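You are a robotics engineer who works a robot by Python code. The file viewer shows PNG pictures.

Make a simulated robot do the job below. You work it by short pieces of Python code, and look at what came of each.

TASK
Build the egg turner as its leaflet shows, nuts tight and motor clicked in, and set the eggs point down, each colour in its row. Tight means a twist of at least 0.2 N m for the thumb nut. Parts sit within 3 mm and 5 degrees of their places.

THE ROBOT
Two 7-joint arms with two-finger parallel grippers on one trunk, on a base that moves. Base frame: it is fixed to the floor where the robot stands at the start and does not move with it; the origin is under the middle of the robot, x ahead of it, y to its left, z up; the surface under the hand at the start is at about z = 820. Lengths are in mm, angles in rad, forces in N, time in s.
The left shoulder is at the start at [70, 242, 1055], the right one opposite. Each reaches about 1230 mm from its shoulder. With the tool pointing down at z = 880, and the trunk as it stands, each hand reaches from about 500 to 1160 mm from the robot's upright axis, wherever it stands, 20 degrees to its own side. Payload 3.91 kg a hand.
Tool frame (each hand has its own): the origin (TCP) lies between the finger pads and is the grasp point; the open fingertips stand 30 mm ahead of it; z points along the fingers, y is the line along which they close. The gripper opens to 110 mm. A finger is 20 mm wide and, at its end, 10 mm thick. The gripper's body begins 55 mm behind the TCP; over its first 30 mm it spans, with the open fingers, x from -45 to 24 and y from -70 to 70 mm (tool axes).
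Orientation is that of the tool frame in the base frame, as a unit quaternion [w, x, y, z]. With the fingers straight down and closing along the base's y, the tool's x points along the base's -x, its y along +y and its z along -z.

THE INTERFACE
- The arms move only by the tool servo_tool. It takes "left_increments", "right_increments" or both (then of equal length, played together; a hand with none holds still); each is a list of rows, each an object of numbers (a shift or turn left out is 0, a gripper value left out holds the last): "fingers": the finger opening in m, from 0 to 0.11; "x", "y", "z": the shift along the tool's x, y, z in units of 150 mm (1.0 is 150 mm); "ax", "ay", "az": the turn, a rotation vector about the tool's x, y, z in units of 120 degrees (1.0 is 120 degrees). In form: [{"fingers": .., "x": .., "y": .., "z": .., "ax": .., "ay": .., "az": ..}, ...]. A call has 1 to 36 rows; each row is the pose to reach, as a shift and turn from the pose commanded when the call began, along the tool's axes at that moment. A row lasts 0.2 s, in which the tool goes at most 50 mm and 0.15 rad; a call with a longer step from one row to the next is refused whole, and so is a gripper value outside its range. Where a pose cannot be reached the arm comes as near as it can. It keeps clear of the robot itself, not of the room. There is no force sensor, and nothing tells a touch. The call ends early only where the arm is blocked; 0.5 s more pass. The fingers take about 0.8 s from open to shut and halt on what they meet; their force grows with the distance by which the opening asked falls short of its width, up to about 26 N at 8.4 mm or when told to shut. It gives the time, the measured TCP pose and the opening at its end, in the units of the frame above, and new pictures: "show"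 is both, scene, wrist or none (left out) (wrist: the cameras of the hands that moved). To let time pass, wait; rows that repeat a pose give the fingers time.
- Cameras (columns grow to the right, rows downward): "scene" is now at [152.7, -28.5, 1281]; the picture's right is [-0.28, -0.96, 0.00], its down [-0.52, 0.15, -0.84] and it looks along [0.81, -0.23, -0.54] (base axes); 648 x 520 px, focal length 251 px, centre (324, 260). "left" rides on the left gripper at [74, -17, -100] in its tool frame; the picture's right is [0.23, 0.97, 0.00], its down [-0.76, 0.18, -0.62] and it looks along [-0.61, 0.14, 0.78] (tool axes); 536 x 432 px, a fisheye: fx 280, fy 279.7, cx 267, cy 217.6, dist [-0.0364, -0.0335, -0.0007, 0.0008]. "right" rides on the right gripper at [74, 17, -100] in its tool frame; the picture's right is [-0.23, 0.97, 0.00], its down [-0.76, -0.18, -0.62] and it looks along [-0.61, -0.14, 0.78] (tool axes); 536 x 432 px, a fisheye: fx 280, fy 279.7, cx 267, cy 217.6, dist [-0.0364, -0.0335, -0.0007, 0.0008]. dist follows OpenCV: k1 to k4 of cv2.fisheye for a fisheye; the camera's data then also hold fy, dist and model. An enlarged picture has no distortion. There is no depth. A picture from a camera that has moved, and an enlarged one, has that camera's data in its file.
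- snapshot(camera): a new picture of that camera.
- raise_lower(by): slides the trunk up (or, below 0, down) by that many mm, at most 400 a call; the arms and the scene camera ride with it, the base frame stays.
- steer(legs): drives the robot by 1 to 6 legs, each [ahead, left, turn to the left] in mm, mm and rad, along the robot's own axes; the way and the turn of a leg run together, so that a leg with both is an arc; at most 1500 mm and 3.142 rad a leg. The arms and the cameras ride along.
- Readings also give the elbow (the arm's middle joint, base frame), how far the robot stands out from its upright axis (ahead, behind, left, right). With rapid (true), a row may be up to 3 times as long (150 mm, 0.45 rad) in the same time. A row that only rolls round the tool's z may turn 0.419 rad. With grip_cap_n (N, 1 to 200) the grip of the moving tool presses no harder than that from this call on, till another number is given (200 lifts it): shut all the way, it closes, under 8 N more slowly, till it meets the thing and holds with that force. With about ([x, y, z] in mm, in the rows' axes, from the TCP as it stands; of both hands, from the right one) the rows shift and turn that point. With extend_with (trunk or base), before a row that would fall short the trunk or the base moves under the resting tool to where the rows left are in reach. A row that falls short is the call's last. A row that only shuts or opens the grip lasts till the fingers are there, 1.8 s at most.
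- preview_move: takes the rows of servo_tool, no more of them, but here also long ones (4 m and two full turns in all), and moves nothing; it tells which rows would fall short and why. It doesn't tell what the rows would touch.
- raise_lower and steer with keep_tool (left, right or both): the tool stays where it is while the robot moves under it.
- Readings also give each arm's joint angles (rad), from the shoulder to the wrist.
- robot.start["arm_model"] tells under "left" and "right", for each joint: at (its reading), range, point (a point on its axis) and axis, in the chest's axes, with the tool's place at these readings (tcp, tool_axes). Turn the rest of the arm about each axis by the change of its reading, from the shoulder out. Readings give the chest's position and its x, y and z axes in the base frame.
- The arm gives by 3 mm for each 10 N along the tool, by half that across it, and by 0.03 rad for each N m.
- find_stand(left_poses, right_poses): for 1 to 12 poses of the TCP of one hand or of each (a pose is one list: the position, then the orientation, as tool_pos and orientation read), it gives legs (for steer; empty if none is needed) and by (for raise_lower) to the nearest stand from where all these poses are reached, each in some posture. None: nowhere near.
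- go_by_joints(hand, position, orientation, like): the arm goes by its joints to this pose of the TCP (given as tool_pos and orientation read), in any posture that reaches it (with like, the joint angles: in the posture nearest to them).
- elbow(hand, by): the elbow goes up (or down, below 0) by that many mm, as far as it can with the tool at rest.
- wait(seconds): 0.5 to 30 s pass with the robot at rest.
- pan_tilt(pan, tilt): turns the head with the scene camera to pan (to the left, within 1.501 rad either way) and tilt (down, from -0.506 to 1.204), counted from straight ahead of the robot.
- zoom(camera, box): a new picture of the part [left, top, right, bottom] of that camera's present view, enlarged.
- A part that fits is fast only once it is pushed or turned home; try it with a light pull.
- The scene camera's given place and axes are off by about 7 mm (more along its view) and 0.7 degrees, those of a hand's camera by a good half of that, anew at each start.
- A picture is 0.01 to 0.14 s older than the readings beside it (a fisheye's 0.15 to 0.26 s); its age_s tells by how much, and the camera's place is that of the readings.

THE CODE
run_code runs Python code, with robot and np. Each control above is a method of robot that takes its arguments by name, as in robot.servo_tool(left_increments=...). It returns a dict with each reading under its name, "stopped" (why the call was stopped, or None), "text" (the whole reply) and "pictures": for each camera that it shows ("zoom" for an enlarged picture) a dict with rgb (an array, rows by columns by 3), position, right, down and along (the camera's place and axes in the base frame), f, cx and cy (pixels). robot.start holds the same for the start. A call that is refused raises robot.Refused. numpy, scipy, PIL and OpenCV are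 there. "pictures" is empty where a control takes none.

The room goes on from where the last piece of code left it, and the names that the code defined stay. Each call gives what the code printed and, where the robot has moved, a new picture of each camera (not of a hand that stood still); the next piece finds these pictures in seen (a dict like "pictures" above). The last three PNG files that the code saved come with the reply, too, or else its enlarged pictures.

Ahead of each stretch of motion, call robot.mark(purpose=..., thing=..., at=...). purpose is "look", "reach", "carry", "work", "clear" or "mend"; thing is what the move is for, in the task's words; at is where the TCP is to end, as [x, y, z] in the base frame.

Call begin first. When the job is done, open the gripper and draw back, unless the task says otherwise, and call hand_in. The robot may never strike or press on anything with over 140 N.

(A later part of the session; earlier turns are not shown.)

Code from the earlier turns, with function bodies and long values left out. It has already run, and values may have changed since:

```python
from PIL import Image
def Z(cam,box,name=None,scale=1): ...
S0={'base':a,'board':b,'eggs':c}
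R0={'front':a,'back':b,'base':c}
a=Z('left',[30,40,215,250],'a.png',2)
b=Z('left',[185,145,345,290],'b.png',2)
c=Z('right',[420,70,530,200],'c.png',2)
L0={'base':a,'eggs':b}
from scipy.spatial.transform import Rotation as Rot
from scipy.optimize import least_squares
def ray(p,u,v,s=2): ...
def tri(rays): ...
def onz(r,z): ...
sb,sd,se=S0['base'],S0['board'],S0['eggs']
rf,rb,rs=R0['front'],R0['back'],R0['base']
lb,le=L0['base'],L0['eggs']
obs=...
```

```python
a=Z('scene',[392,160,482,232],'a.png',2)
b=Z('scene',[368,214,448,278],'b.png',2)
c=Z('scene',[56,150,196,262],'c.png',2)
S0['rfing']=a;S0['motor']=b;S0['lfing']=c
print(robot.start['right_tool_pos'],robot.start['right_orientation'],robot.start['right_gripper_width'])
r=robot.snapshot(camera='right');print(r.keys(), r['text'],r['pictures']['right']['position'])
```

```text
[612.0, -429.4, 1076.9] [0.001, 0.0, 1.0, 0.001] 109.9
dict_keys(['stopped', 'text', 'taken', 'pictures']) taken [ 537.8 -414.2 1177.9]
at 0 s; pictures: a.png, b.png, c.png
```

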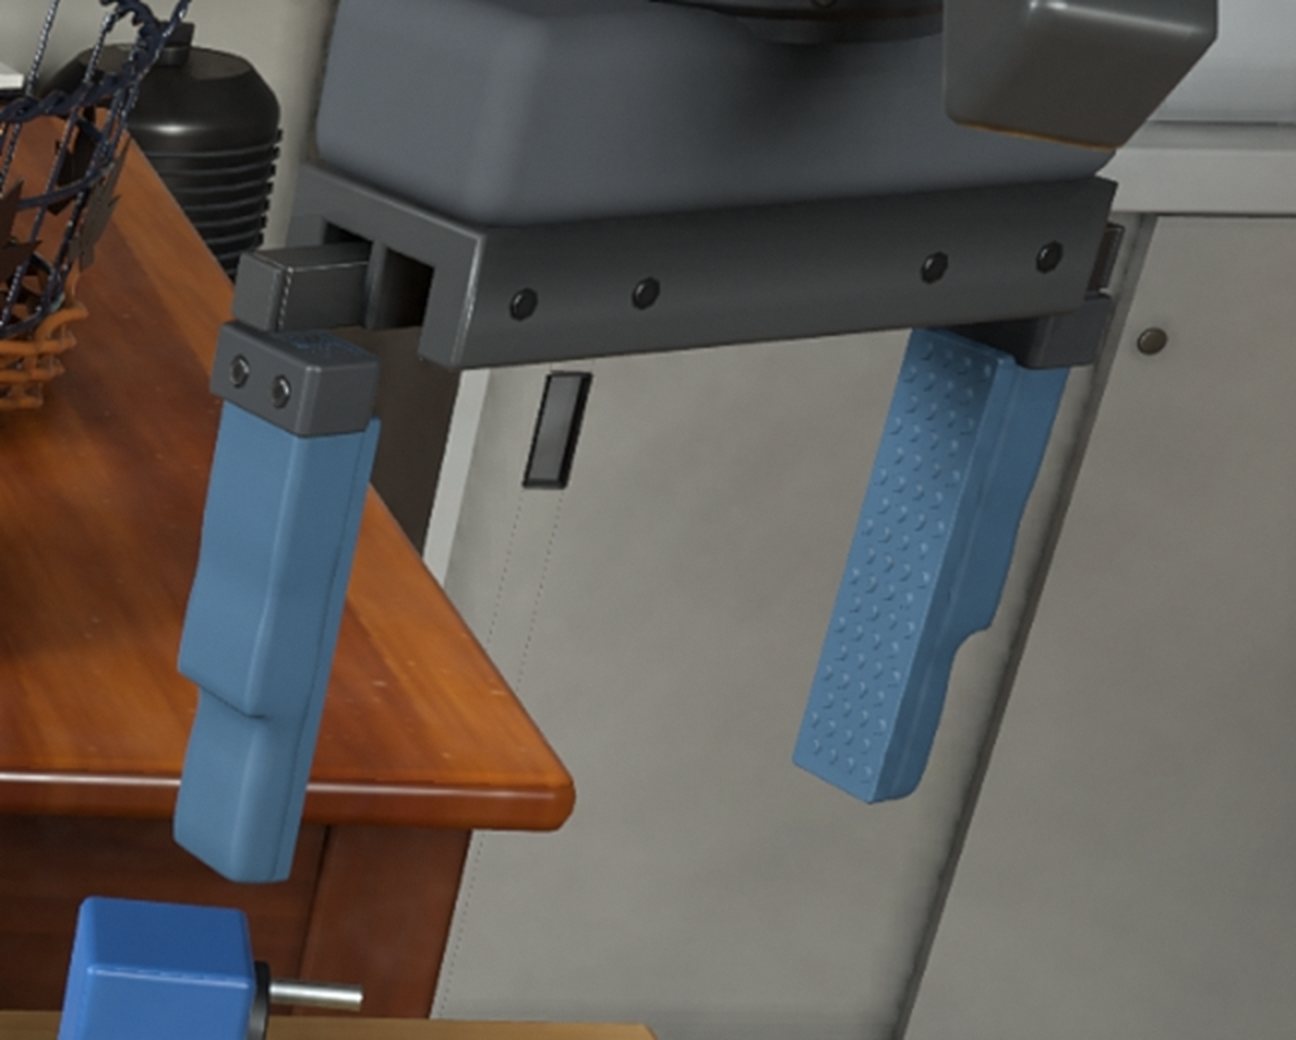

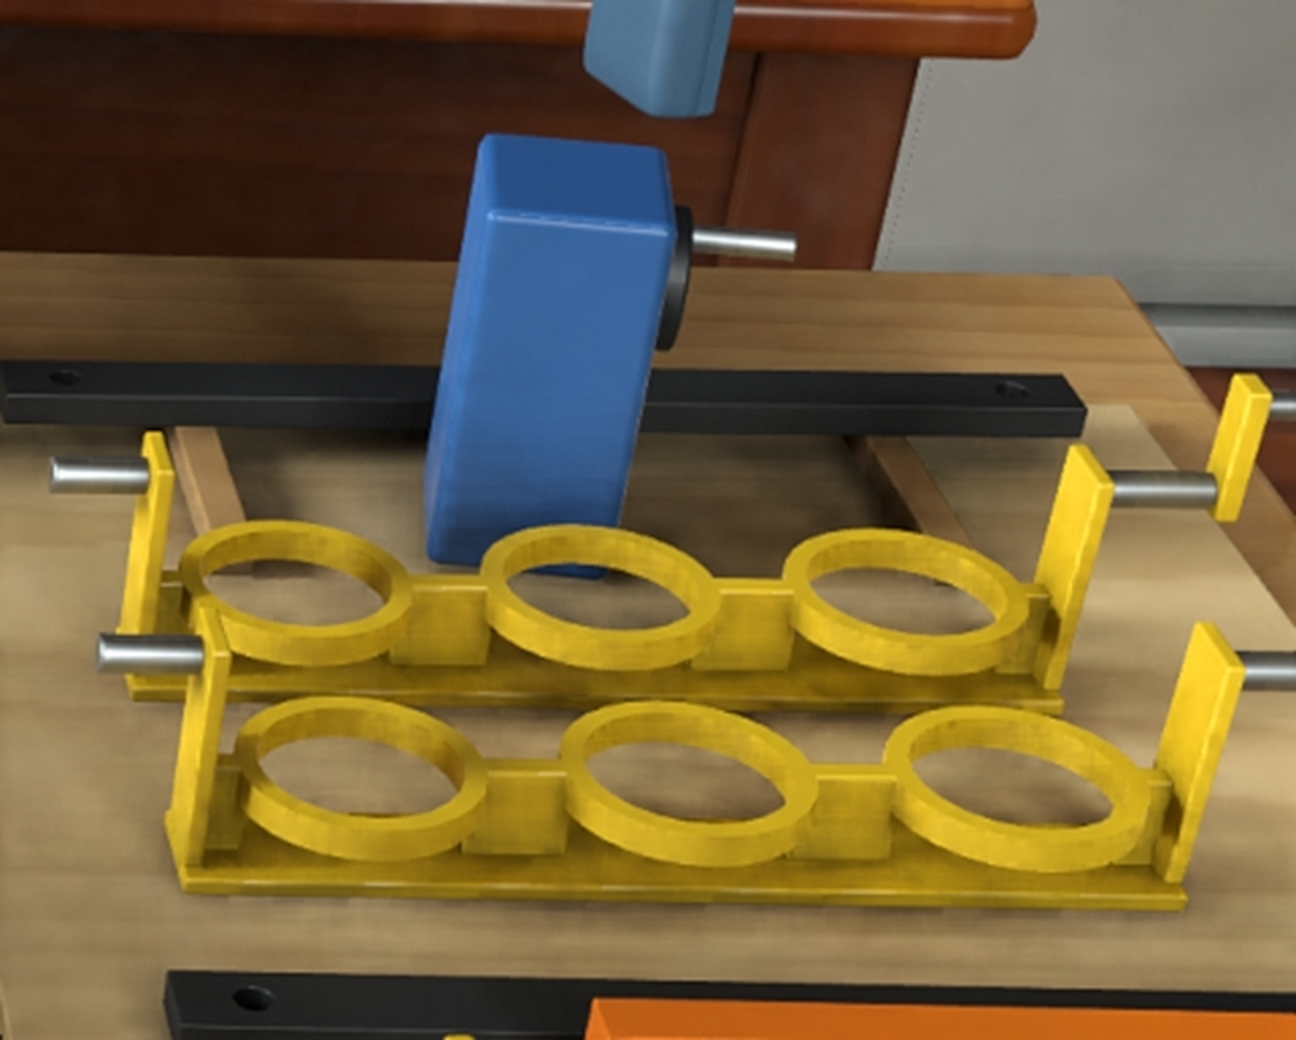

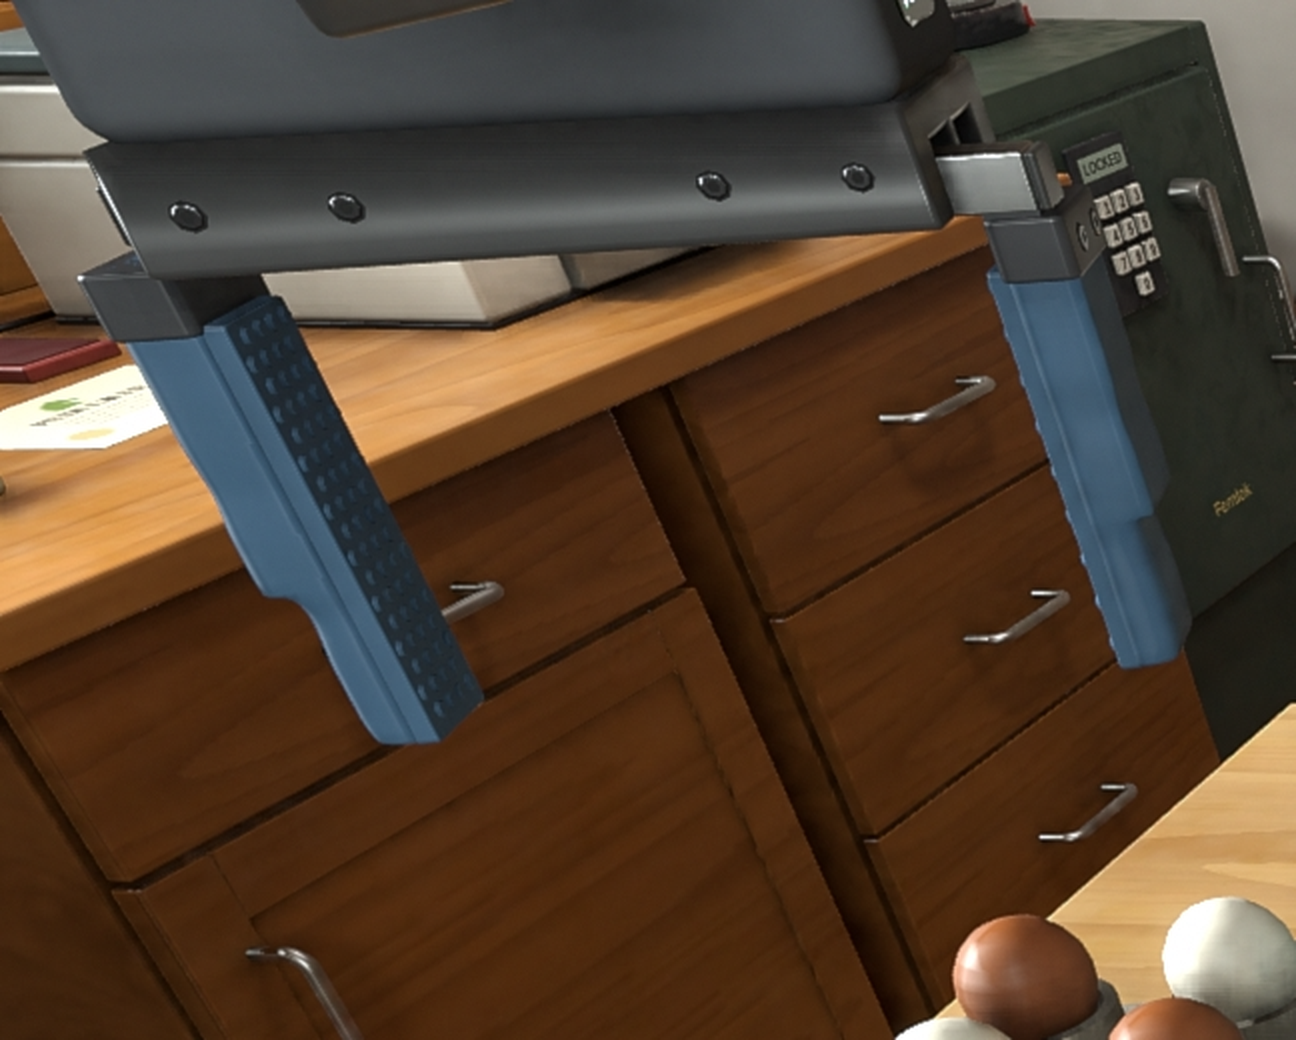

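```python
a=Z('right',[110,165,190,245],'a.png',2)
b=Z('right',[350,120,430,200],'b.png',2)
c=Z('left',[120,125,200,205],'c.png',2)
R0['fa']=a;R0['fb']=b;L0['fa']=c
```

```text
at 0 s; pictures: a.png, b.png, c.png
```

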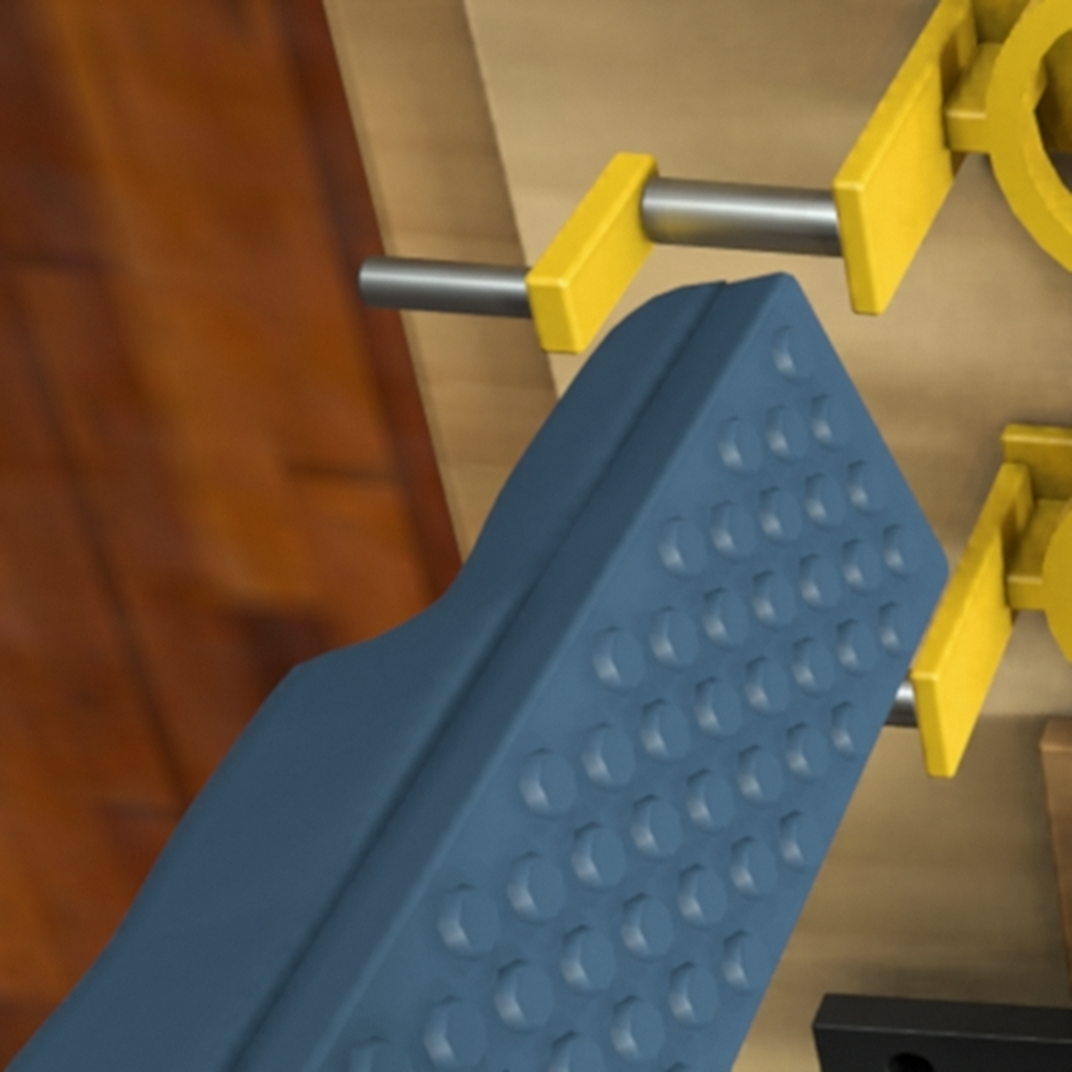

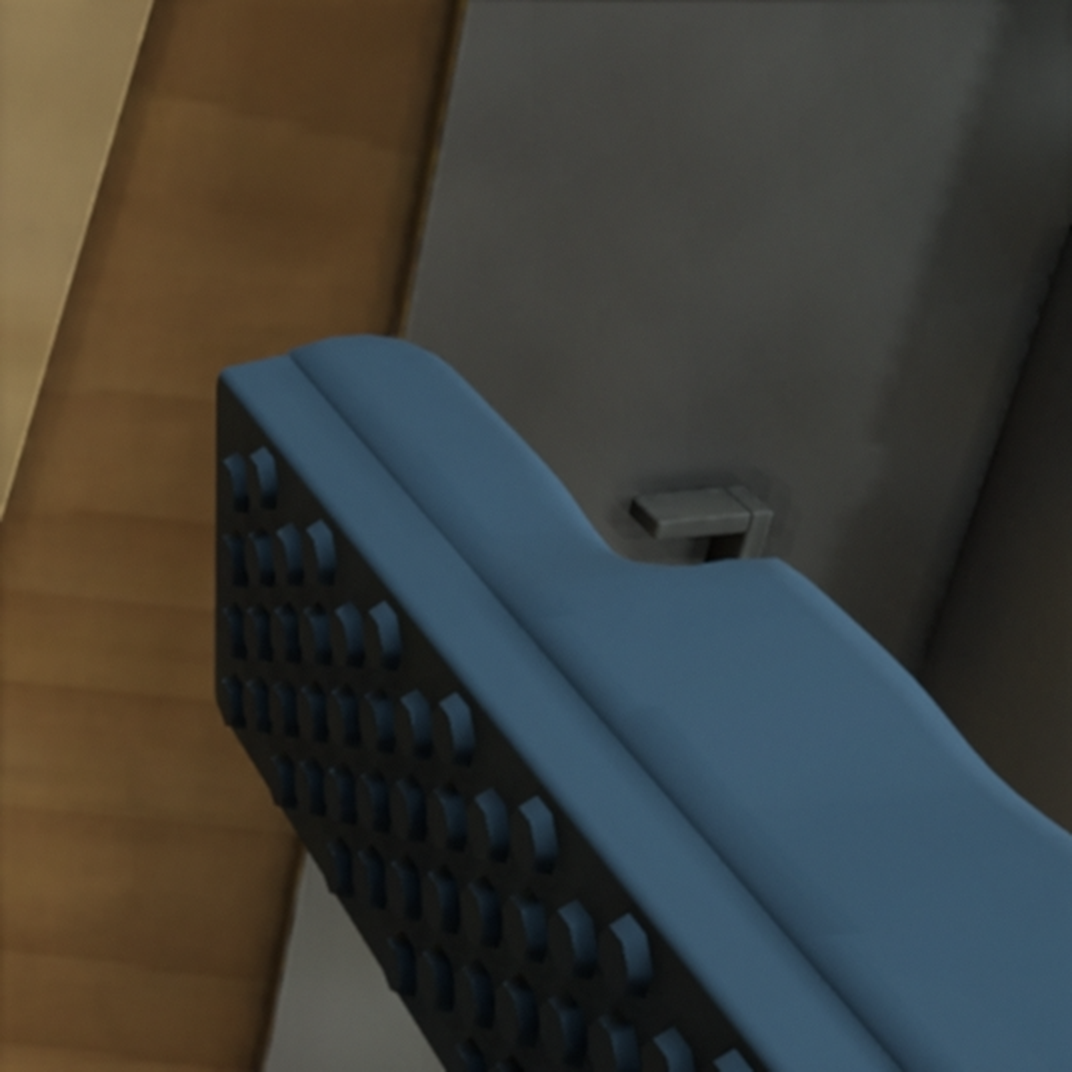

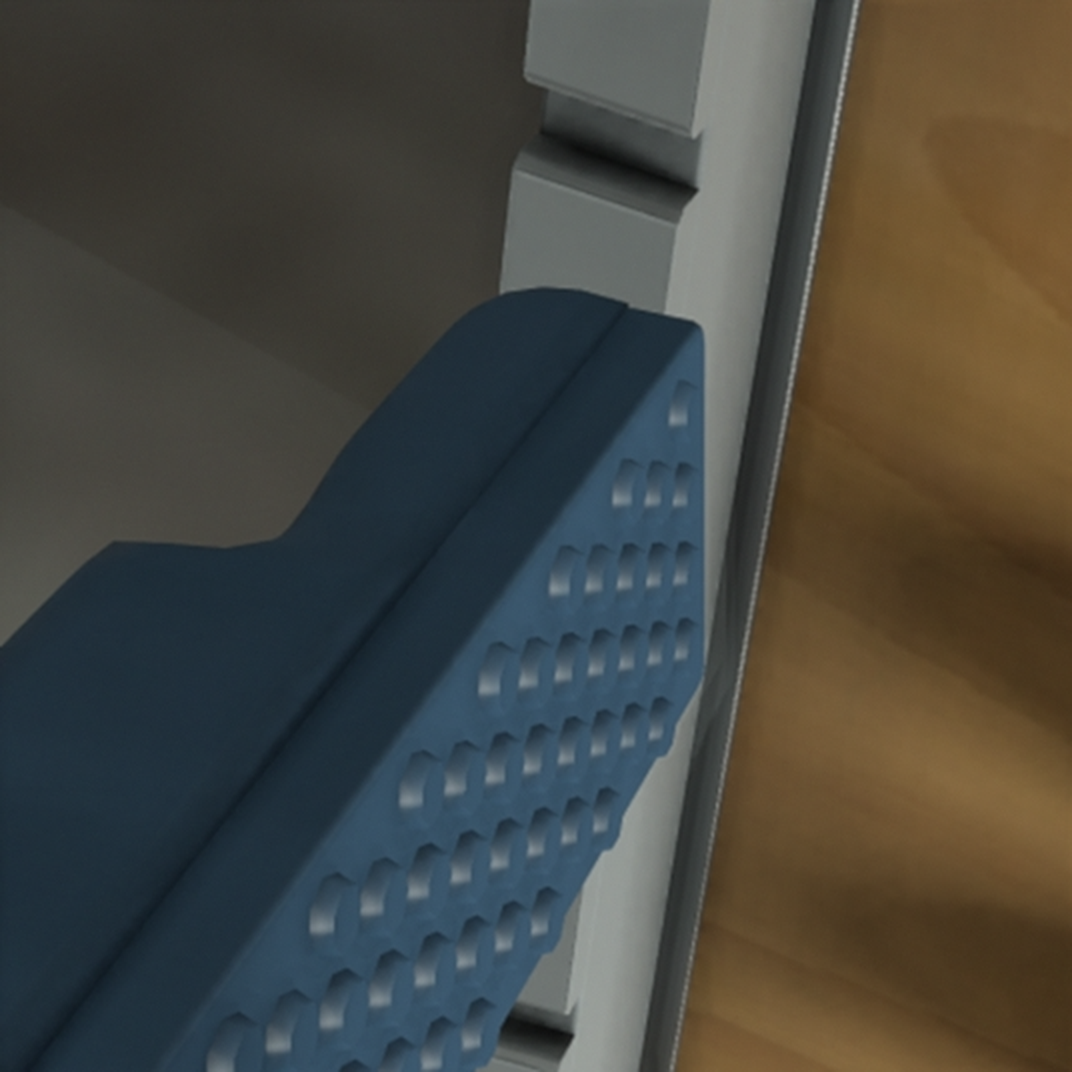

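```python
def q2R(q): return Rot.from_quat([q[1],q[2],q[3],q[0]]).as_matrix()
def camR(p):
    M=np.array([p['right'],p['down'],p['along']],float).T
    U,_,Vt=np.linalg.svd(M); return U@Vt
st=robot.start
TR=(np.array(st['right_tool_pos']),q2R(st['right_orientation'])); TL=(np.array(st['left_tool_pos']),q2R(st['left_orientation']))
for nm,T,p in (('right',TR,rf),('left',TL,lb)):
    print(nm,T[1].T@(p['position']-T[0])); print(np.round(T[1].T@camR(p),4).tolist())
camof={}
for d,n in ((S0,'scene'),(R0,'right'),(L0,'left')):
    for p in d.values(): p['cam']=n
fobs=[ # hand, sx, sy, picture,u,v
('right',1,-1,R0['fa'],787,270),('right',-1,-1,R0['fa'],951,567),('right',1,1,R0['fb'],219,373),('right',-1,1,R0['fb'],216,703),
('left',1,-1,L0['fa'],703,321),('left',-1,-1,L0['fa'],705,680),
('right',1,-1,S0['rfing'],869,803),('right',-1,-1,S0['rfing'],792,762),('right',1,1,S0['rfing'],289,881),
('left',1,1,S0['lfing'],439,742),('left',-1,1,S0['lfing'],484,699),('left',1,-1,S0['lfing'],1119,669)]
names=list(obs)
X0=np.array([tri([ray(*o) for o in obs[k]])[0] for k in names])
ci={'scene':0,'right':1,'left':2}
def pj(p,X,d):
    R=camR(p); c=p['position']+R@d[:3]; R2=R@Rot.from_rotvec(d[3:]).as_matrix()
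    y=(X-c)@R2; return np.array([y[0]/y[2]*p['f']+p['cx'],y[1]/y[2]*p['f']+p['cy']])
def res(x):
    D=x[:18].reshape(3,6); tn=x[18:24].reshape(2,3); fg=x[24:27]; X=x[27:].reshape(-1,3); r=[]
    for i,k in enumerate(names):
        for p,u,v in obs[k]: r+=list((pj(p,X[i],D[ci[p['cam']]])-np.array([u,v])/2)/0.8)
    for h,sx,sy,p,u,v in fobs:
        T=TR if h=='right' else TL
        P=T[0]+tn[0 if h=='right' else 1]+T[1]@np.array([sx*fg[0],sy*(55+fg[1]),fg[2]])
        r+=list((pj(p,P,D[ci[p['cam']]])-np.array([u,v])/2)/1.5)
    r+=list(D[0,:3]/5)+list(D[0,3:]/0.008)+list((D[1:,:3]/2.5).ravel())+list((D[1:,3:]/0.005).ravel())+list(tn.ravel()/0.7)+list((fg-[10,0,30])/0.5)
    I={k:X[i] for i,k in enumerate(names)}
    for grp in (['plateFR','plateFL','plateBR'],['boardFL','boardFR','boardBL'],['nut1','nut2','nut3','nut4'],['studFR_top','studFL_top','studBL_top','studBR_top'],['trayFR','trayFL','trayBR'],['c1_axend','c2_axend','c3_axend']):
        z=np.array([I[k][2] for k in grp]); r+=list((z-z.mean())/0.4)
    return np.array(r)
x0=np.r_[np.zeros(24),10,0,30,X0.ravel()]
s=least_squares(res,x0,loss='soft_l1',x_scale='jac'); x=s.x
print('rms',np.sqrt(np.mean(s.fun**2)))
D=x[:18].reshape(3,6); print(D[:,:3],np.degrees(D[:,3:]).round(2).tolist(),x[18:27])
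P0={k:x[27:].reshape(-1,3)[i] for i,k in enumerate(names)}
for k in names: print(k,P0[k])
```

```text
right [  74.    15.4 -101.1]
[[-0.2282, -0.7626, -0.6053], [0.9736, -0.1786, -0.142], [0.0002, -0.6217, 0.7833]]
left [ 74.1 -16.9 -99.6]
[[0.2278, -0.7629, -0.6051], [0.9737, 0.1782, 0.1419], [-0.0004, -0.6215, 0.7834]]
rms 0.6450399847652658
[[ 2.3  1.4 -9.7]
 [ 3.   1.8  2.8]
 [-2.5  1.3 -0.8]] [[-0.27, 0.03, 0.21], [0.19, -0.33, -0.14], [-0.09, 0.16, 0.07]] [-0.2  0.1 -0.3  0.  -0.   0.2  9.7  0.9 30. ]
plateFR [ 590.8 -267.4  823.2]
plateFL [633.5  58.2 823.1]
plateBR [ 855.5 -302.7  823.3]
studFR_top [ 626.9 -176.2  903.2]
studFR_bot [ 627.4 -176.7  884.5]
studFL_top [656.3  40.6 903.1]
studBL_top [872.1  11.9 903.1]
studBR_top [ 844.8 -204.6  903.1]
wallR_FLtop [ 612.7 -165.2  884.3]
wallR_FRtop [ 609.3 -184.5  884.2]
boardFL [ 517.7 -271.2  825.7]
boardFR [ 425.  -555.2  826. ]
boardBL [ 940.4 -410.   826.1]
nut1 [ 539.4 -315.   840.5]
nut2 [ 522.5 -367.3  840.4]
nut3 [ 505.4 -419.6  840.4]
nut4 [ 488.4 -471.9  840.3]
c1_pinend [ 588.5 -327.5  894.2]
c1_axend [ 520.  -583.5  874.3]
c2_axend [ 745.2 -366.4  874.2]
c2_pinend [ 663.6 -618.   894. ]
c3_axend [ 813.3 -389.1  874.3]
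barA_holeL [ 682.7 -372.9  834.1]
barB_holeR [ 838.5 -648.4  843.1]
motor_pin [ 815.6 -561.4  902.1]
link_TL_front [ 633.3 -415.4  855.5]
link_TR_front [ 579.2 -579.5  854.4]
trayFR [770.  117.1 822.3]
trayFL [789.5 319.8 822.4]
trayBR [971.8  97.6 822.2]
at 0 s; pictures: none, as the robot has not moved
```

```python
import cv2
from scipy import ndimage as ndi
CAL={'scene':D[0].copy(),'right':D[1].copy(),'left':D[2].copy()}
KF=np.array([-0.0364,-0.0335,-0.0007,0.0008])
class View:
    def __init__(s,cam,rd):
        p=robot.snapshot(camera=cam)['pictures'][cam]
        s.cam=cam; s.p0=np.array(p['position'],float); s.R0=camR(p); s.full=p; s.tiles=[]; s.rd=rd; s.dn=np.zeros(6); s.meas={}
    def pose(s,d=None,dn=None):
        d=(CAL[s.cam] if d is None else d)+(s.dn if dn is None else dn)
        return s.p0+s.R0@d[:3], s.R0@Rot.from_rotvec(d[3:]).as_matrix()
    def norm(s,X,d=None,dn=None):
        c,R=s.pose(d,dn); y=(np.atleast_2d(X)-c)@R; return y[:,:2]/y[:,2:3],y[:,2]
    def rawpix(s,X):
        n,z=s.norm(X); p=s.full
        if s.cam=='scene': return n*p['f']+[p['cx'],p['cy']]
        r=np.linalg.norm(n,axis=1,keepdims=True)+1e-9; t=np.arctan(r); td=t*(1+KF[0]*t**2+KF[1]*t**4+KF[2]*t**6+KF[3]*t**8)
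        return n/r*td*[p['f'],p['fy']]+[p['cx'],p['cy']]
    def box(s,box):
        p=robot.zoom(camera=s.cam,box=[float(b) for b in box])['pictures']['zoom']; p['view']=s; s.tiles.append(p); return p
    def tile(s,X,half=None):
        u,v=s.rawpix(X)[0]; H,W=s.full['rgb'].shape[:2]
        hx,hy=((54,43) if s.cam=='scene' else (45,45)) if half is None else (half,half*(0.8 if s.cam=='scene' else 1))
        u=np.clip(u,hx,W-hx); v=np.clip(v,hy,H-hy)
        return s.box([round(u-hx),round(v-hy),round(u+hx),round(v+hy)])
    def cover(s,pts,half=None,margin=25):
        pts=np.array(pts,float); H,W=s.full['rgb'].shape[:2]; out=[]
        for X in pts:
            n,z=s.norm(X); u,v=s.rawpix(X)[0]
            if z[0]<20 or not(3<u<W-3 and 3<v<H-3) or np.linalg.norm(n)>2.6: continue
            if any(intile(t,n,margin)[0] for t in s.tiles): continue
            try: out.append(s.tile(X,half))
            except robot.Refused as e: print('zoom refused',e)
        return out
def intile(t,n,m=10):
    u=n*t['f']+[t['cx'],t['cy']]; H,W=t['rgb'].shape[:2]
    return (u[:,0]>m)&(u[:,0]<W-m)&(u[:,1]>m)&(u[:,1]<H-m)
def tpix(t,X): return t['view'].norm(X)[0]*t['f']+[t['cx'],t['cy']]
def tray_(t,u,v,s=2):
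    c,R=t['view'].pose(); d=R@np.array([(u/s-t['cx'])/t['f'],(v/s-t['cy'])/t['f'],1]); return c,d/np.linalg.norm(d)
def save(t,name,s=2,pts=None,col=(255,0,255)):
    im=cv2.resize(t['rgb'],None,fx=s,fy=s,interpolation=cv2.INTER_CUBIC)
    if pts is not None:
        for u,v in tpix(t,pts)*s-0.5:
            if abs(u)<5000 and abs(v)<5000: cv2.circle(im,(int(u*16),int(v*16)),16,col,-1,cv2.LINE_AA,4)
    Image.fromarray(im).save(name)
vS=View('scene',st); vR=View('right',st); vL=View('left',st)
for d,v in ((S0,vS),(R0,vR),(L0,vL)):
    for p in d.values(): p['view']=v
def Rz(a): return Rot.from_euler('z',a).as_matrix()
def loc(X,o,yaw): return Rz(yaw).T@(np.array(X)-o)
# carrier 2 in its own frame (x toward the crank)
dv=P0['c2_pinend']-P0['c2_axend']; yc=np.arctan2(dv[1],dv[0]); print('c2 yaw',np.degrees(yc),np.linalg.norm(dv[:2]))
oc=np.r_[P0['c2_axend'][:2],826]
m=S0['motor']
for k,a_,b_ in [('plateFL',(m,181,880),(rb,884,375)),('plateFR',(m,1186,896),(rb,324,330)),('upR_front_out',(m,1243,664),(rb,283,408)),('upL_front_in',(m,229,653),(rb,889,459)),('upL_back_in',(m,218,609),(rb,885,500)),('ring1',(m,360,759),(rb,789,423)),('ring2',(m,689,764),(rb,601,407)),('ring3',(m,1018,769),(rb,411,393)),('crank_top_front_out',(sd,839,285),(rb,169,445))]:
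    X,e=tri([tray_(*a_),tray_(*b_)]); print(k,loc(X,oc,yc),e)
for u,v in [(530,407),(548,407),(656,407),(674,407)]: print(loc(onz(tray_(rb,u,v),851),oc,yc))
ob=np.array([750,-82.1,820]); yb=np.radians(-7.5)
for k,u,v,z in [('LwFl',75,657,884),('LwFr',149,650,884),('Ls1a',167,533,884),('Ls1b',176,509,884),('Ls2a',192,396,884),('Ls2b',198,374,884),('Ls3a',214,279,884),('Ls3b',220,262,884),('LwB',231,188,884),('Rs1a',922,463,884),('Rs1b',915,444,884),('Rs2a',886,336,884),('Rs2b',881,317,884),('Rs3a',854,227,884),('Rs3b',850,212,884),('RwB',779,151,884),('plFR',1237,717,823),('plFL',93,845,823),('plBR',1046,255,823),('sockFLbot',976,447,823),('sockFLtop',976,428,831),('sockFRbot',1102,437,823),('sockFRtop',1105,418,831),('sockBLtop',948,349,831),('sockBRtop',1074,338,831),('lab',277,770,823.3),('lab',802,753,823.3)]:
    print(k,loc(onz(tray_(sb,u,v),z),ob,yb))
t1=vS.tile([790,-270,830],27); save(t1,'a.png'); t2=vL.tile([790,-270,830],20); save(t2,'b.png')
```

```text
c2 yaw -107.96983417659084 264.4903926066461
plateFL [ 20.  -11.    2.3] [0.3, 0.3]
plateFR [215.1 -12.4   3.4] [0.2, 0.2]
upR_front_out [214.  -10.4  55.4] [0.3, 0.3]
upL_front_in [24.5 -5.6 51.5] [0.5, 0.5]
upL_back_in [23.8  8.  53.7] [0.2, 0.2]
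ring1 [54.  -1.5 25.1] [0.5, 0.5]
ring2 [117.8  -2.5  25.7] [0.7, 0.7]
ring3 [181.2  -2.7  26. ] [0.5, 0.5]
crank_top_front_out [242.1  -6.5  74.8] [0.1, 0.1]
[142.2  -0.5  25. ]
[136.2  -1.   25. ]
[99.9 -4.1 25. ]
[93.9 -4.6 25. ]
LwFl [-125.7  118.4   64. ]
LwFr [-125.9   99.2   64. ]
Ls1a [-74.8 100.   64. ]
Ls1b [-63.7  98.7  64. ]
Ls2a [ -5.3 100.   64. ]
Ls2b [ 7.  99.4 64. ]
Ls3a [64.8 99.8 64. ]
Ls3b [75.8 98.8 64. ]
LwB [127.8  99.6  64. ]
Rs1a [ -75.2 -119.4   64. ]
Rs1b [ -65.4 -118.9   64. ]
Rs2a [  -5.2 -119.4   64. ]
Rs2b [   6.3 -119.5   64. ]
Rs3a [  65.3 -119.    64. ]
Rs3b [  75.9 -119.1   64. ]
RwB [124.7 -99.4  64. ]
plFR [-133.2 -204.9    3. ]
plFL [-134.   123.9    3. ]
plBR [ 134.4 -205.2    3. ]
sockFLbot [  12.2 -153.8    3. ]
sockFLtop [  12.4 -153.6   11. ]
sockFRbot [  11.2 -198.4    3. ]
sockFRtop [  11.3 -199.1   11. ]
sockBLtop [  62.5 -152.8   11. ]
sockBRtop [  62.5 -199.8   11. ]
lab [-112.2   75.3    3.3]
lab [-128.7  -75.4    3.3]
at 0 s; pictures: a.png, b.png
```

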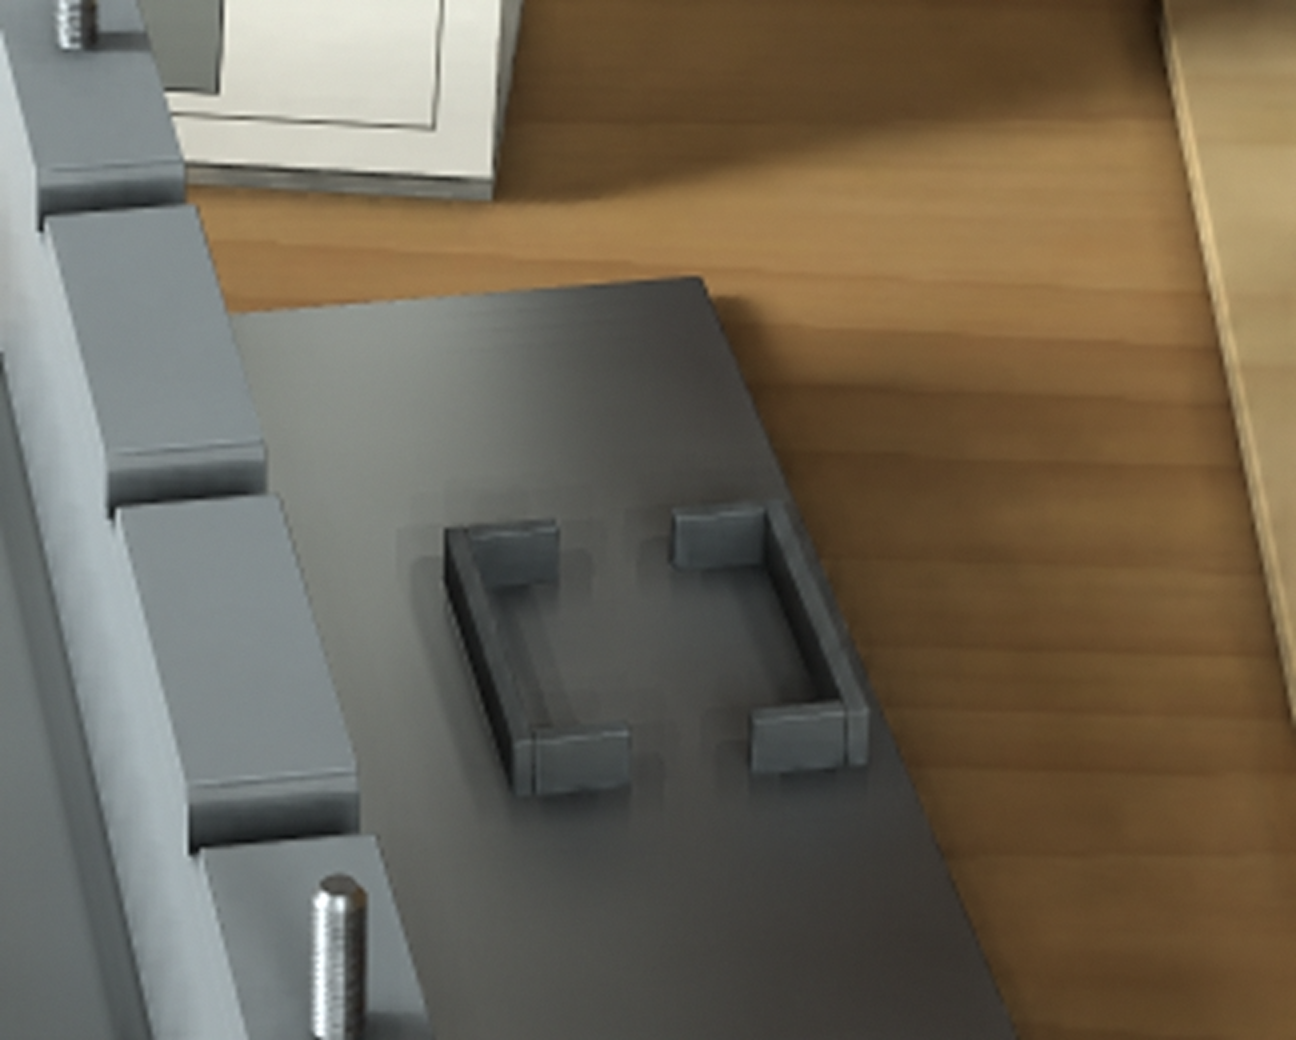

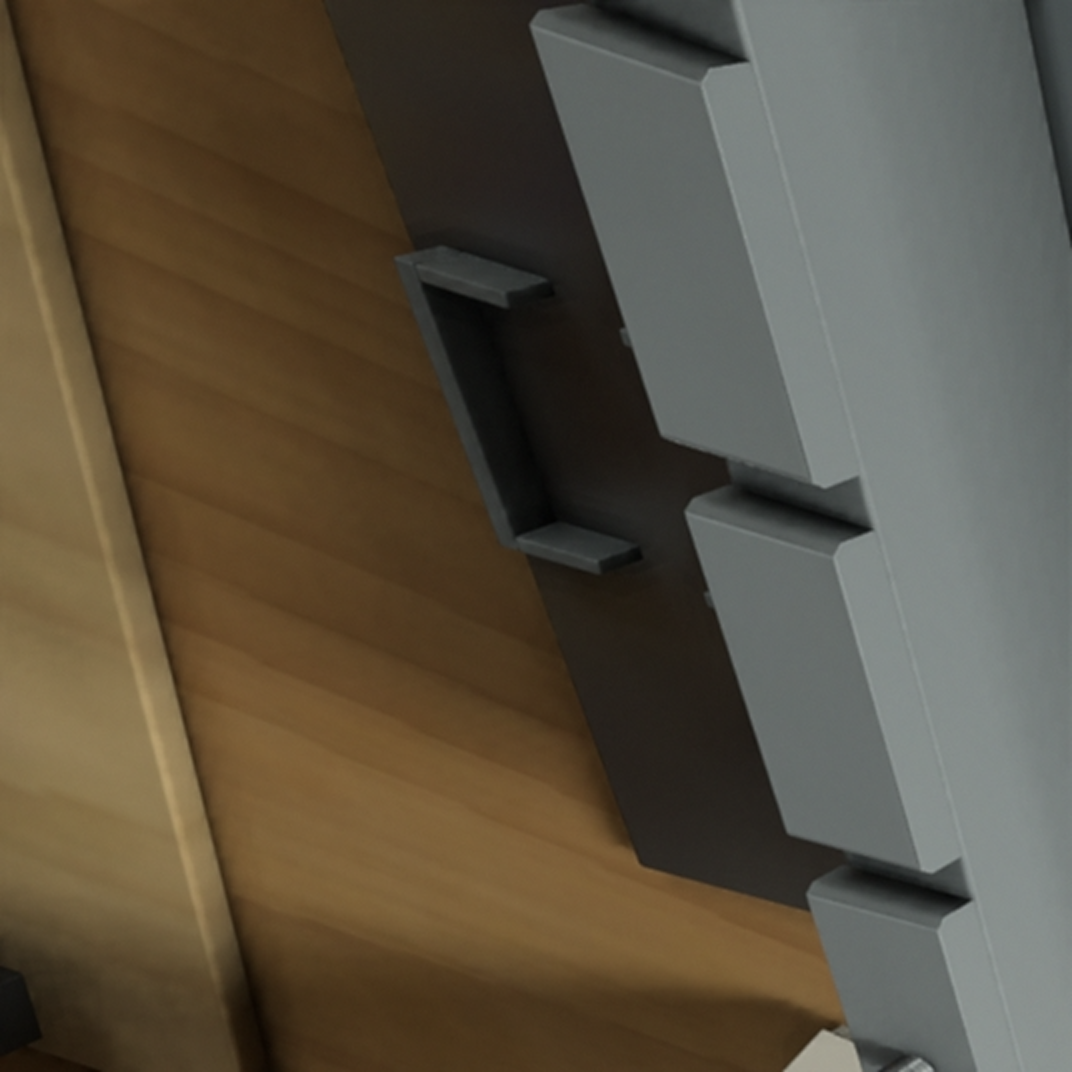

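```python
lib=r'''
DIM=dict(wi=99.3,wo=119.3,wl=126,wh=64,sl=5.6,sp=70,su=109.2,sv=109.3,sh=83,sr=3,plx=134,ply0=-205,ply1=124,plz=3,kx=37,ky=-176.3,kox=25.3,koy=23.2,kz=11,kt=3,
 cl=97.3,cw=12,ct=3,rp=63.5,ro=24,ri=19,rz0=18,rz1=25,ui=93,uo=97,uw=9,uh=55,az=48,ar=3.5,ae=117.5,ki=121.5,ko=125.5,kw=5,k0=43,k1=73,pz=68,pr=2.5,pe=147,
 bl=124,bw=9,bh=8,bp=109.2,br=4, nr=15,nh=14,nq=3.5, ll=86.5,lw=5,lh=28, ma=22,mb=20,mh=85,mp=76,me=46, dx=220,dy=149.5,dz=6)
def B(x0,x1,y0,y1,z0,z1,skip=''): return ('box',np.array([x0,y0,z0],float),np.array([x1,y1,z1],float),skip)
def prims(kind,d):
    g=type('o',(),d); o=[]
    if kind=='base':
        o.append(B(-g.plx,g.plx,g.ply0,g.ply1,0,g.plz,'b'))
        for y0,y1 in((g.wi,g.wo),(-g.wo,-g.wi)):
            o.append(B(-g.wl,g.wl,y0,y1,g.plz,g.wh-8,'tb'))
            xs=[-g.wl,-g.sp-g.sl,-g.sp+g.sl,-g.sl,g.sl,g.sp-g.sl,g.sp+g.sl,g.wl]
            for i in range(4): o.append(B(xs[2*i],xs[2*i+1],y0,y1,g.wh-8,g.wh,'bv'))
        for a in(-1,1):
            for b in(-1,1): o.append(('cyl',np.array([a*g.su,b*g.sv,g.wh]),np.array([a*g.su,b*g.sv,g.sh-1.5]),g.sr,0))
            o.append(B(g.kx-g.kox,g.kx+g.kox,g.ky+a*(g.koy-g.kt/2)-g.kt/2,g.ky+a*(g.koy-g.kt/2)+g.kt/2,g.plz,g.kz,'b'))
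            for b in(-1,1):
                ys=sorted([g.ky+b*8.5,g.ky+b*(g.koy-g.kt)]); o.append(B(g.kx+a*(g.kox-g.kt/2)-g.kt/2,g.kx+a*(g.kox-g.kt/2)+g.kt/2,ys[0],ys[1],g.plz,g.kz,'bvy'))
    if kind=='car':
        o.append(B(-g.cl,g.cl,-g.cw,g.cw,0,g.ct,'b'))
        for i in(-1,0,1): o.append(('ring',np.array([i*g.rp,0,0]),g.ri,g.ro,g.rz0,g.rz1))
        for x0,x1 in((g.ro,g.rp-g.ro),(g.ro-g.rp,-g.ro),(g.rp+g.ro,g.ui),(-g.ui,-g.rp-g.ro)): o.append(B(x0,x1,-2,2,g.ct,g.rz1,'tbv'))
        o+=[B(g.ui,g.uo,-g.uw,g.uw,g.ct,g.uh,'b'),B(-g.uo,-g.ui,-g.uw,g.uw,g.ct,g.uh,'b'),B(g.ki,g.ko,-g.kw,g.kw,g.k0,g.k1)]
        o+=[('cyl',np.array([-g.uo,0,g.az]),np.array([-g.ae,0,g.az]),g.ar,1),('cyl',np.array([g.uo,0,g.az]),np.array([g.ki,0,g.az]),g.ar,0),('cyl',np.array([g.ko,0,g.pz]),np.array([g.pe,0,g.pz]),g.pr,1)]
    if kind=='bar':
        o.append(B(-g.bl,g.bl,-g.bw,g.bw,0,g.bh))
        for a in(-1,1): o.append(('circ',np.array([a*g.bp,0,g.bh]),g.br))
    if kind=='nut':
        o+=[('disc',g.nr,g.nh),('circ',np.array([0,0,g.nh]),g.nq)]
    if kind=='link': o.append(B(-g.ll,g.ll,-g.lw,g.lw,0,g.lh,'b'))
    if kind=='motor':
        o+=[B(-g.mb,g.mb,-g.ma,g.ma,0,g.mh),('cyl',np.array([g.mb+4,0,g.mp]),np.array([g.me,0,g.mp]),g.pr,1)]
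    if kind=='board': o.append(B(-g.dx,g.dx,-g.dy,g.dy,0,g.dz,'bv'))
    return o
_NS={}
def samples(kind,d,c):
    """edge points, tangents, ok flags in the object's frame for a camera at c (object frame)"""
    P=[];T=[];K=[]
    def line(a,b,key,ok=True):
        n=_NS.setdefault((kind,key),int(np.clip(np.linalg.norm(b-a)/5,1,20))+1); t=(np.arange(n)+0.5)/n
        P.append(a+(b-a)*t[:,None]);T.append(np.tile((b-a)/np.linalg.norm(b-a),(n,1)));K.append(np.full(n,ok))
    def circ(o,r,n,e1=np.array([1.,0,0]),e2=np.array([0,1.,0]),side=0,ok=True):
        a=(np.arange(n)+.5)/n*2*np.pi; u=np.outer(np.cos(a),e1)+np.outer(np.sin(a),e2); p=o+r*u
        P.append(p);T.append(np.outer(-np.sin(a),e1)+np.outer(np.cos(a),e2)); v=c-p; v/=np.linalg.norm(v,axis=1)[:,None]
        K.append((np.full(n,True) if side==0 else side*(u*v).sum(1)>0.12)&ok)
    for i,p in enumerate(prims(kind,d)):
        if p[0]=='box':
            L=(p[1],p[2])
            for ax in range(3):
                j,k=[m for m in range(3) if m!=ax]
                for a in(0,1):
                    for b in(0,1):
                        if ax==2 and 'v' in p[3]: continue
                        if ax==0 and 'y' in p[3]: continue
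                        if ax<2 and ((b==0 and 'b' in p[3]) or (b==1 and 't' in p[3])): continue
                        s=np.zeros(3);e=np.zeros(3);s[ax]=L[0][ax];e[ax]=L[1][ax];s[j]=e[j]=L[a][j];s[k]=e[k]=L[b][k]
                        ok=((c[j]-s[j])*(2*a-1)>0) or ((c[k]-s[k])*(2*b-1)>0)
                        line(s,e,(i,ax,a,b),ok)
        elif p[0]=='cyl':
            a,b,r=p[1:4]; t=(b-a)/np.linalg.norm(b-a); n=np.cross(t,c-a); n/=np.linalg.norm(n); m=np.cross(n,t)
            for s in(-1,1): line(a+s*r*n,b+s*r*n,(i,s))
            if p[4]:
                vv=(c-b)/np.linalg.norm(c-b); sg=-1 if vv@t>0 else 1
                line(b+sg*m*r*0.95-0.3*r*n,b+sg*m*r*0.95+0.3*r*n,(i,2))
        elif p[0]=='ring':
            o,ri,ro,z0,z1=p[1:]; z=np.array([0,0,1.])
            circ(o+z*z1,ro,24);circ(o+z*z1,ri,20);circ(o+z*z0,ro,24,side=1);circ(o+z*z0,ri,20,side=-1)
        elif p[0]=='circ': circ(p[1],p[2],12)
        elif p[0]=='disc': circ(np.array([0,0,p[2]]),p[1],24);circ(np.zeros(3),p[1],24,side=1)
    return np.vstack(P),np.vstack(T),np.concatenate(K)
def pose6(p): return np.array(p[:3]),Rot.from_euler('ZYX',p[3:6]).as_matrix()
def occl(kind,pose):
    o,R=pose6(pose); out=[]
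    for p in prims(kind,DIM):
        if p[0]=='box': out.append((o+R@(p[1]+p[2])/2,R,np.maximum((p[2]-p[1])/2-0.3,0.1)))
        elif p[0]=='cyl': out.append((o+R@(p[1]+p[2])/2,R,np.maximum(abs(p[2]-p[1])/2,p[3]*0.68)))
        elif p[0]=='disc':
            for a in(0,.52,1.05): out.append((o+R@[0,0,p[2]/2],R@Rz(a),np.array([p[1]*.69,p[1]*.69,p[2]/2-.3])))
        elif p[0]=='ring':
            rm=(p[2]+p[3])/2
            for a in np.arange(16)*np.pi/8: out.append((o+R@(p[1]+Rz(a)@[rm,0,(p[4]+p[5])/2]),R@Rz(a),np.array([(p[3]-p[2])/2-.6,rm*.2,(p[5]-p[4])/2-.3])))
    return out
def handboxes(rd):
    out=[]
    for h in('left','right'):
        o=np.array(rd[h+'_tool_pos']);R=q2R(rd[h+'_orientation']);w=rd[h+'_gripper_width']/2
        for s in(-1,1):
            out+=[(o+R@[0,s*(w+6),17],R,np.array([11.5,7,14.])),(o+R@[0,s*(w+9),-26],R,np.array([12,10,31.]))]
        out+=[(o+R@[-10,0,-70],R,np.array([36,72,17.])),(o+R@[-10,0,-190],R,np.array([50,70,105.]))]
    return out
def hidden(P,c,boxes):
    h=np.zeros(len(P),bool)
    for o,R,e in boxes:
        a=(P-o)@R; dd=(c-o)@R-a; dd[abs(dd)<1e-9]=1e-9
        t1=(-e-a)/dd;t2=(e-a)/dd; lo=np.minimum(t1,t2).max(1);hi=np.maximum(t1,t2).min(1)
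        h|=(hi>np.maximum(lo,0))&(lo<1)
    return h
def wsamples(kind,pose,c,d=None):
    o,R=pose6(pose);P,T,K=samples(kind,d or DIM,R.T@(c-o)); return o+P@R.T,T@R.T,K
def visible(v,name,objs):
    kind,pose=objs[name]; c,_=v.pose(); P,T,K=wsamples(kind,pose,c)
    bx=handboxes(v.rd)+list(globals().get('EXTRA',[]))
    for k,(kk,pp) in objs.items(): bx+=occl(kk,pp)
    K=K&~hidden(P,c,bx)&(v.norm(P)[1]>15); return P,T,K
def measure(v,name,objs,rng=2.0,thr=4.0):
    """search rng mm round each model edge; keep the found edge points in normalised coordinates"""
    P,T,K=visible(v,name,objs); n0,z=v.norm(P); n1,_=v.norm(P+T*0.5); t=(n1-n0); L=np.linalg.norm(t,axis=1); t/=L[:,None]+1e-12; nn=np.c_[-t[:,1],t[:,0]]
    K&=L*z>0.1; todo=K.copy(); out=[]
    for tl in sorted(v.tiles,key=lambda q:-q['f']):
        idx=np.where(todo&intile(tl,n0,12))[0]
        if not len(idx): continue
        todo[idx]=False
        if 'sm' not in tl: tl['sm']=cv2.GaussianBlur(np.sqrt(tl['rgb'].astype(np.float32)/255)*255,(0,0),0.8)
        rp=np.clip(rng*tl['f']/z[idx],2.0,25); M=int(np.ceil(rp.max()))+2; s=np.arange(-M,M+.01,0.5); w=np.arange(-2,2.1,1)
        u=n0[idx]*tl['f']+[tl['cx']-.5,tl['cy']-.5]
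        G=u[:,None,None,:]+nn[idx][:,None,None,:]*s[None,:,None,None]+t[idx][:,None,None,:]*w[None,None,:,None]
        I=np.stack([ndi.map_coordinates(tl['sm'][...,ch],[G[...,1],G[...,0]],order=1,mode='nearest').mean(2) for ch in range(3)],-1)
        g=np.linalg.norm(I[:,2:]-I[:,:-2],axis=2); ss=s[1:-1]
        pk=np.zeros_like(g,bool);pk[:,1:-1]=(g[:,1:-1]>g[:,:-2])&(g[:,1:-1]>=g[:,2:])
        sc=np.where(pk&(abs(ss)[None]<=rp[:,None])&(g>thr),np.sqrt(g)*np.exp(-.5*(ss[None]/(rp[:,None]*.8))**2),0); j=sc.argmax(1)
        for a,(i,jj) in enumerate(zip(idx,j)):
            if sc[a,jj]<=0: continue
            y0,y1,y2=g[a,jj-1:jj+2]; off=ss[jj]+.25*(y0-y2)/(y0-2*y1+y2-1e-9)
            sg=np.hypot(0.8/tl['f'],0.2/z[i])*(1+4/y1)
            out.append((i,*(n0[i]+nn[i]*off/tl['f']),*nn[i],sg))
    return np.array(out).reshape(-1,6)
def eres(v,kind,pose,m,d=None,cal=None,dn=None):
    c,R=v.pose(cal,dn); P,_,_=wsamples(kind,pose,c,d); y=(P[m[:,0].astype(int)]-c)@R
    return ((y[:,:2]/y[:,2:]-m[:,1:3])*m[:,3:5]).sum(1)/m[:,5]
def overlay(t,name,objs,names=None,s=2):
    v=t['view']; pts=[]
    for k in names or objs:
        P,T,K=visible(v,k,objs); pts.append(P[K])
    save(t,name,s,np.vstack(pts))
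def fitpose(views,name,objs,free=(0,1,3),rngs=(3,2,1.2,0.8),prior=None,verbose=True):
    kind=objs[name][0]; free=list(free); pini=np.array(objs[name][1],float); sg=np.array(prior if prior is not None else [5,5,5,.1,.1,.1])
    for rng in rngs:
        p=np.array(objs[name][1],float); ms=[(v,measure(v,name,objs,rng)) for v in views]; ms=[(v,m) for v,m in ms if len(m)]
        if not ms: print(name,'not seen'); return p
        def f(x):
            q=p.copy();q[free]=x; return np.concatenate([eres(v,kind,q,m) for v,m in ms]+[((q-pini)/sg)[free]])
        s=least_squares(f,p[free],loss='cauchy',f_scale=max(1,rng),x_scale=np.array([1,1,1,.01,.01,.01])[free]); p[free]=s.x; objs[name]=(kind,p)
    if verbose: print(name,p[:3],np.degrees(p[3:]).round(2).tolist(),'n',[len(m) for v,m in ms],'med',round(float(np.median(abs(s.fun))),2))
    return p
'''
open('lib.py','w').write(lib); exec(lib)
def mk(x,y,z,yaw): return np.array([x,y,z,np.radians(yaw),0,0.])
def carpose(axend,yaw): return mk(*(axend[:2]+117.5*np.array([np.cos(np.radians(yaw)),np.sin(np.radians(yaw))])),826,yaw)
e=np.array([np.cos(np.radians(-108)),np.sin(np.radians(-108))])
d1=P0['c1_pinend']-P0['c1_axend']; y1=np.degrees(np.arctan2(d1[1],d1[0]))
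c3p=onz(tray_(sd,811,202),894); d3=c3p-P0['c3_axend']; y3=np.degrees(np.arctan2(d3[1],d3[0]))
hA=onz(tray_(rb,203,187),834); dA=hA-P0['barA_holeL']; hB=onz(tray_(sd,141,186),843); dB=P0['barB_holeR']-hB
print(y1,y3,hA,np.linalg.norm(dA),hB,np.linalg.norm(dB))
lk=[onz(tray_(rb,u,v),854) for u,v in((741,145),(739,188),(124,88),(131,131))]; print(lk); dl=lk[2]+lk[3]-lk[0]-lk[1]
mt=[onz(tray_(S0['motor'],u,v),911) for u,v in((485,216),(677,231),(667,147),(481,133))]; print(mt)
OB={'base':('base',mk(750,-82.1,820,-7.5)),'board':('board',mk(*((P0['boardFR']+P0['boardBL'])/2)[:2],820,-18.1)),
'c1':('car',carpose(P0['c1_axend'],y1)),'c2':('car',carpose(P0['c2_axend'],-108)),'c3':('car',carpose(P0['c3_axend'],y3)),
'barA':('bar',mk(*((hA+P0['barA_holeL'])/2)[:2],826,np.degrees(np.arctan2(dA[1],dA[0])))),'barB':('bar',mk(*((hB+P0['barB_holeR'])/2)[:2],835,np.degrees(np.arctan2(dB[1],dB[0])))),
'link':('link',mk(*np.mean(lk,0)[:2],826,np.degrees(np.arctan2(dl[1],dl[0])))),'motor':('motor',mk(*np.mean(mt,0)[:2],826,-108))}
for i in range(1,5): OB[f'nut{i}']=('nut',mk(*P0[f'nut{i}'][:2],826,0))
DIM['dx']=np.linalg.norm(P0['boardBL']-P0['boardFL'])/2
for v in (vS,vR,vL):
    pts=[]
    for k in OB:
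        P,T,K=visible(v,k,OB); pts+=list(P[K][::9])
    v.cover(pts); print(v.cam,len(v.tiles),[int(t['f']) for t in v.tiles])
overlay(sd,'a.png',OB); overlay(rb,'b.png',OB); overlay(sb,'c.png',OB)
```

```text
75.02185039888056 -108.13552017835956 [ 613.  -581.5  834. ] 219.93493281881013 [ 906.9 -439.2  843. ] 220.16811197883362
[array([ 633.3, -415.9,  854. ]), array([ 645. , -418.8,  854. ]), array([ 579.3, -579.6,  854. ]), array([ 589.9, -583.8,  854. ])]
[array([ 830.9, -494. ,  911. ]), array([ 812.8, -529.2,  911. ]), array([ 850.9, -550.8,  911. ]), array([ 869.2, -515.3,  911. ])]
scene 8 [3009, 1504, 1504, 1504, 1504, 1504, 1504, 1504]
right 19 [704, 1314, 309, 263, 469, 816, 534, 1077, 1505, 970, 881, 1455, 1593, 1598, 1494, 1392, 1222, 1605, 840]
left 13 [1084, 328, 1066, 1306, 1363, 836, 331, 329, 321, 314, 266, 493, 299]
at 0 s; pictures: a.png, b.png, c.png
```

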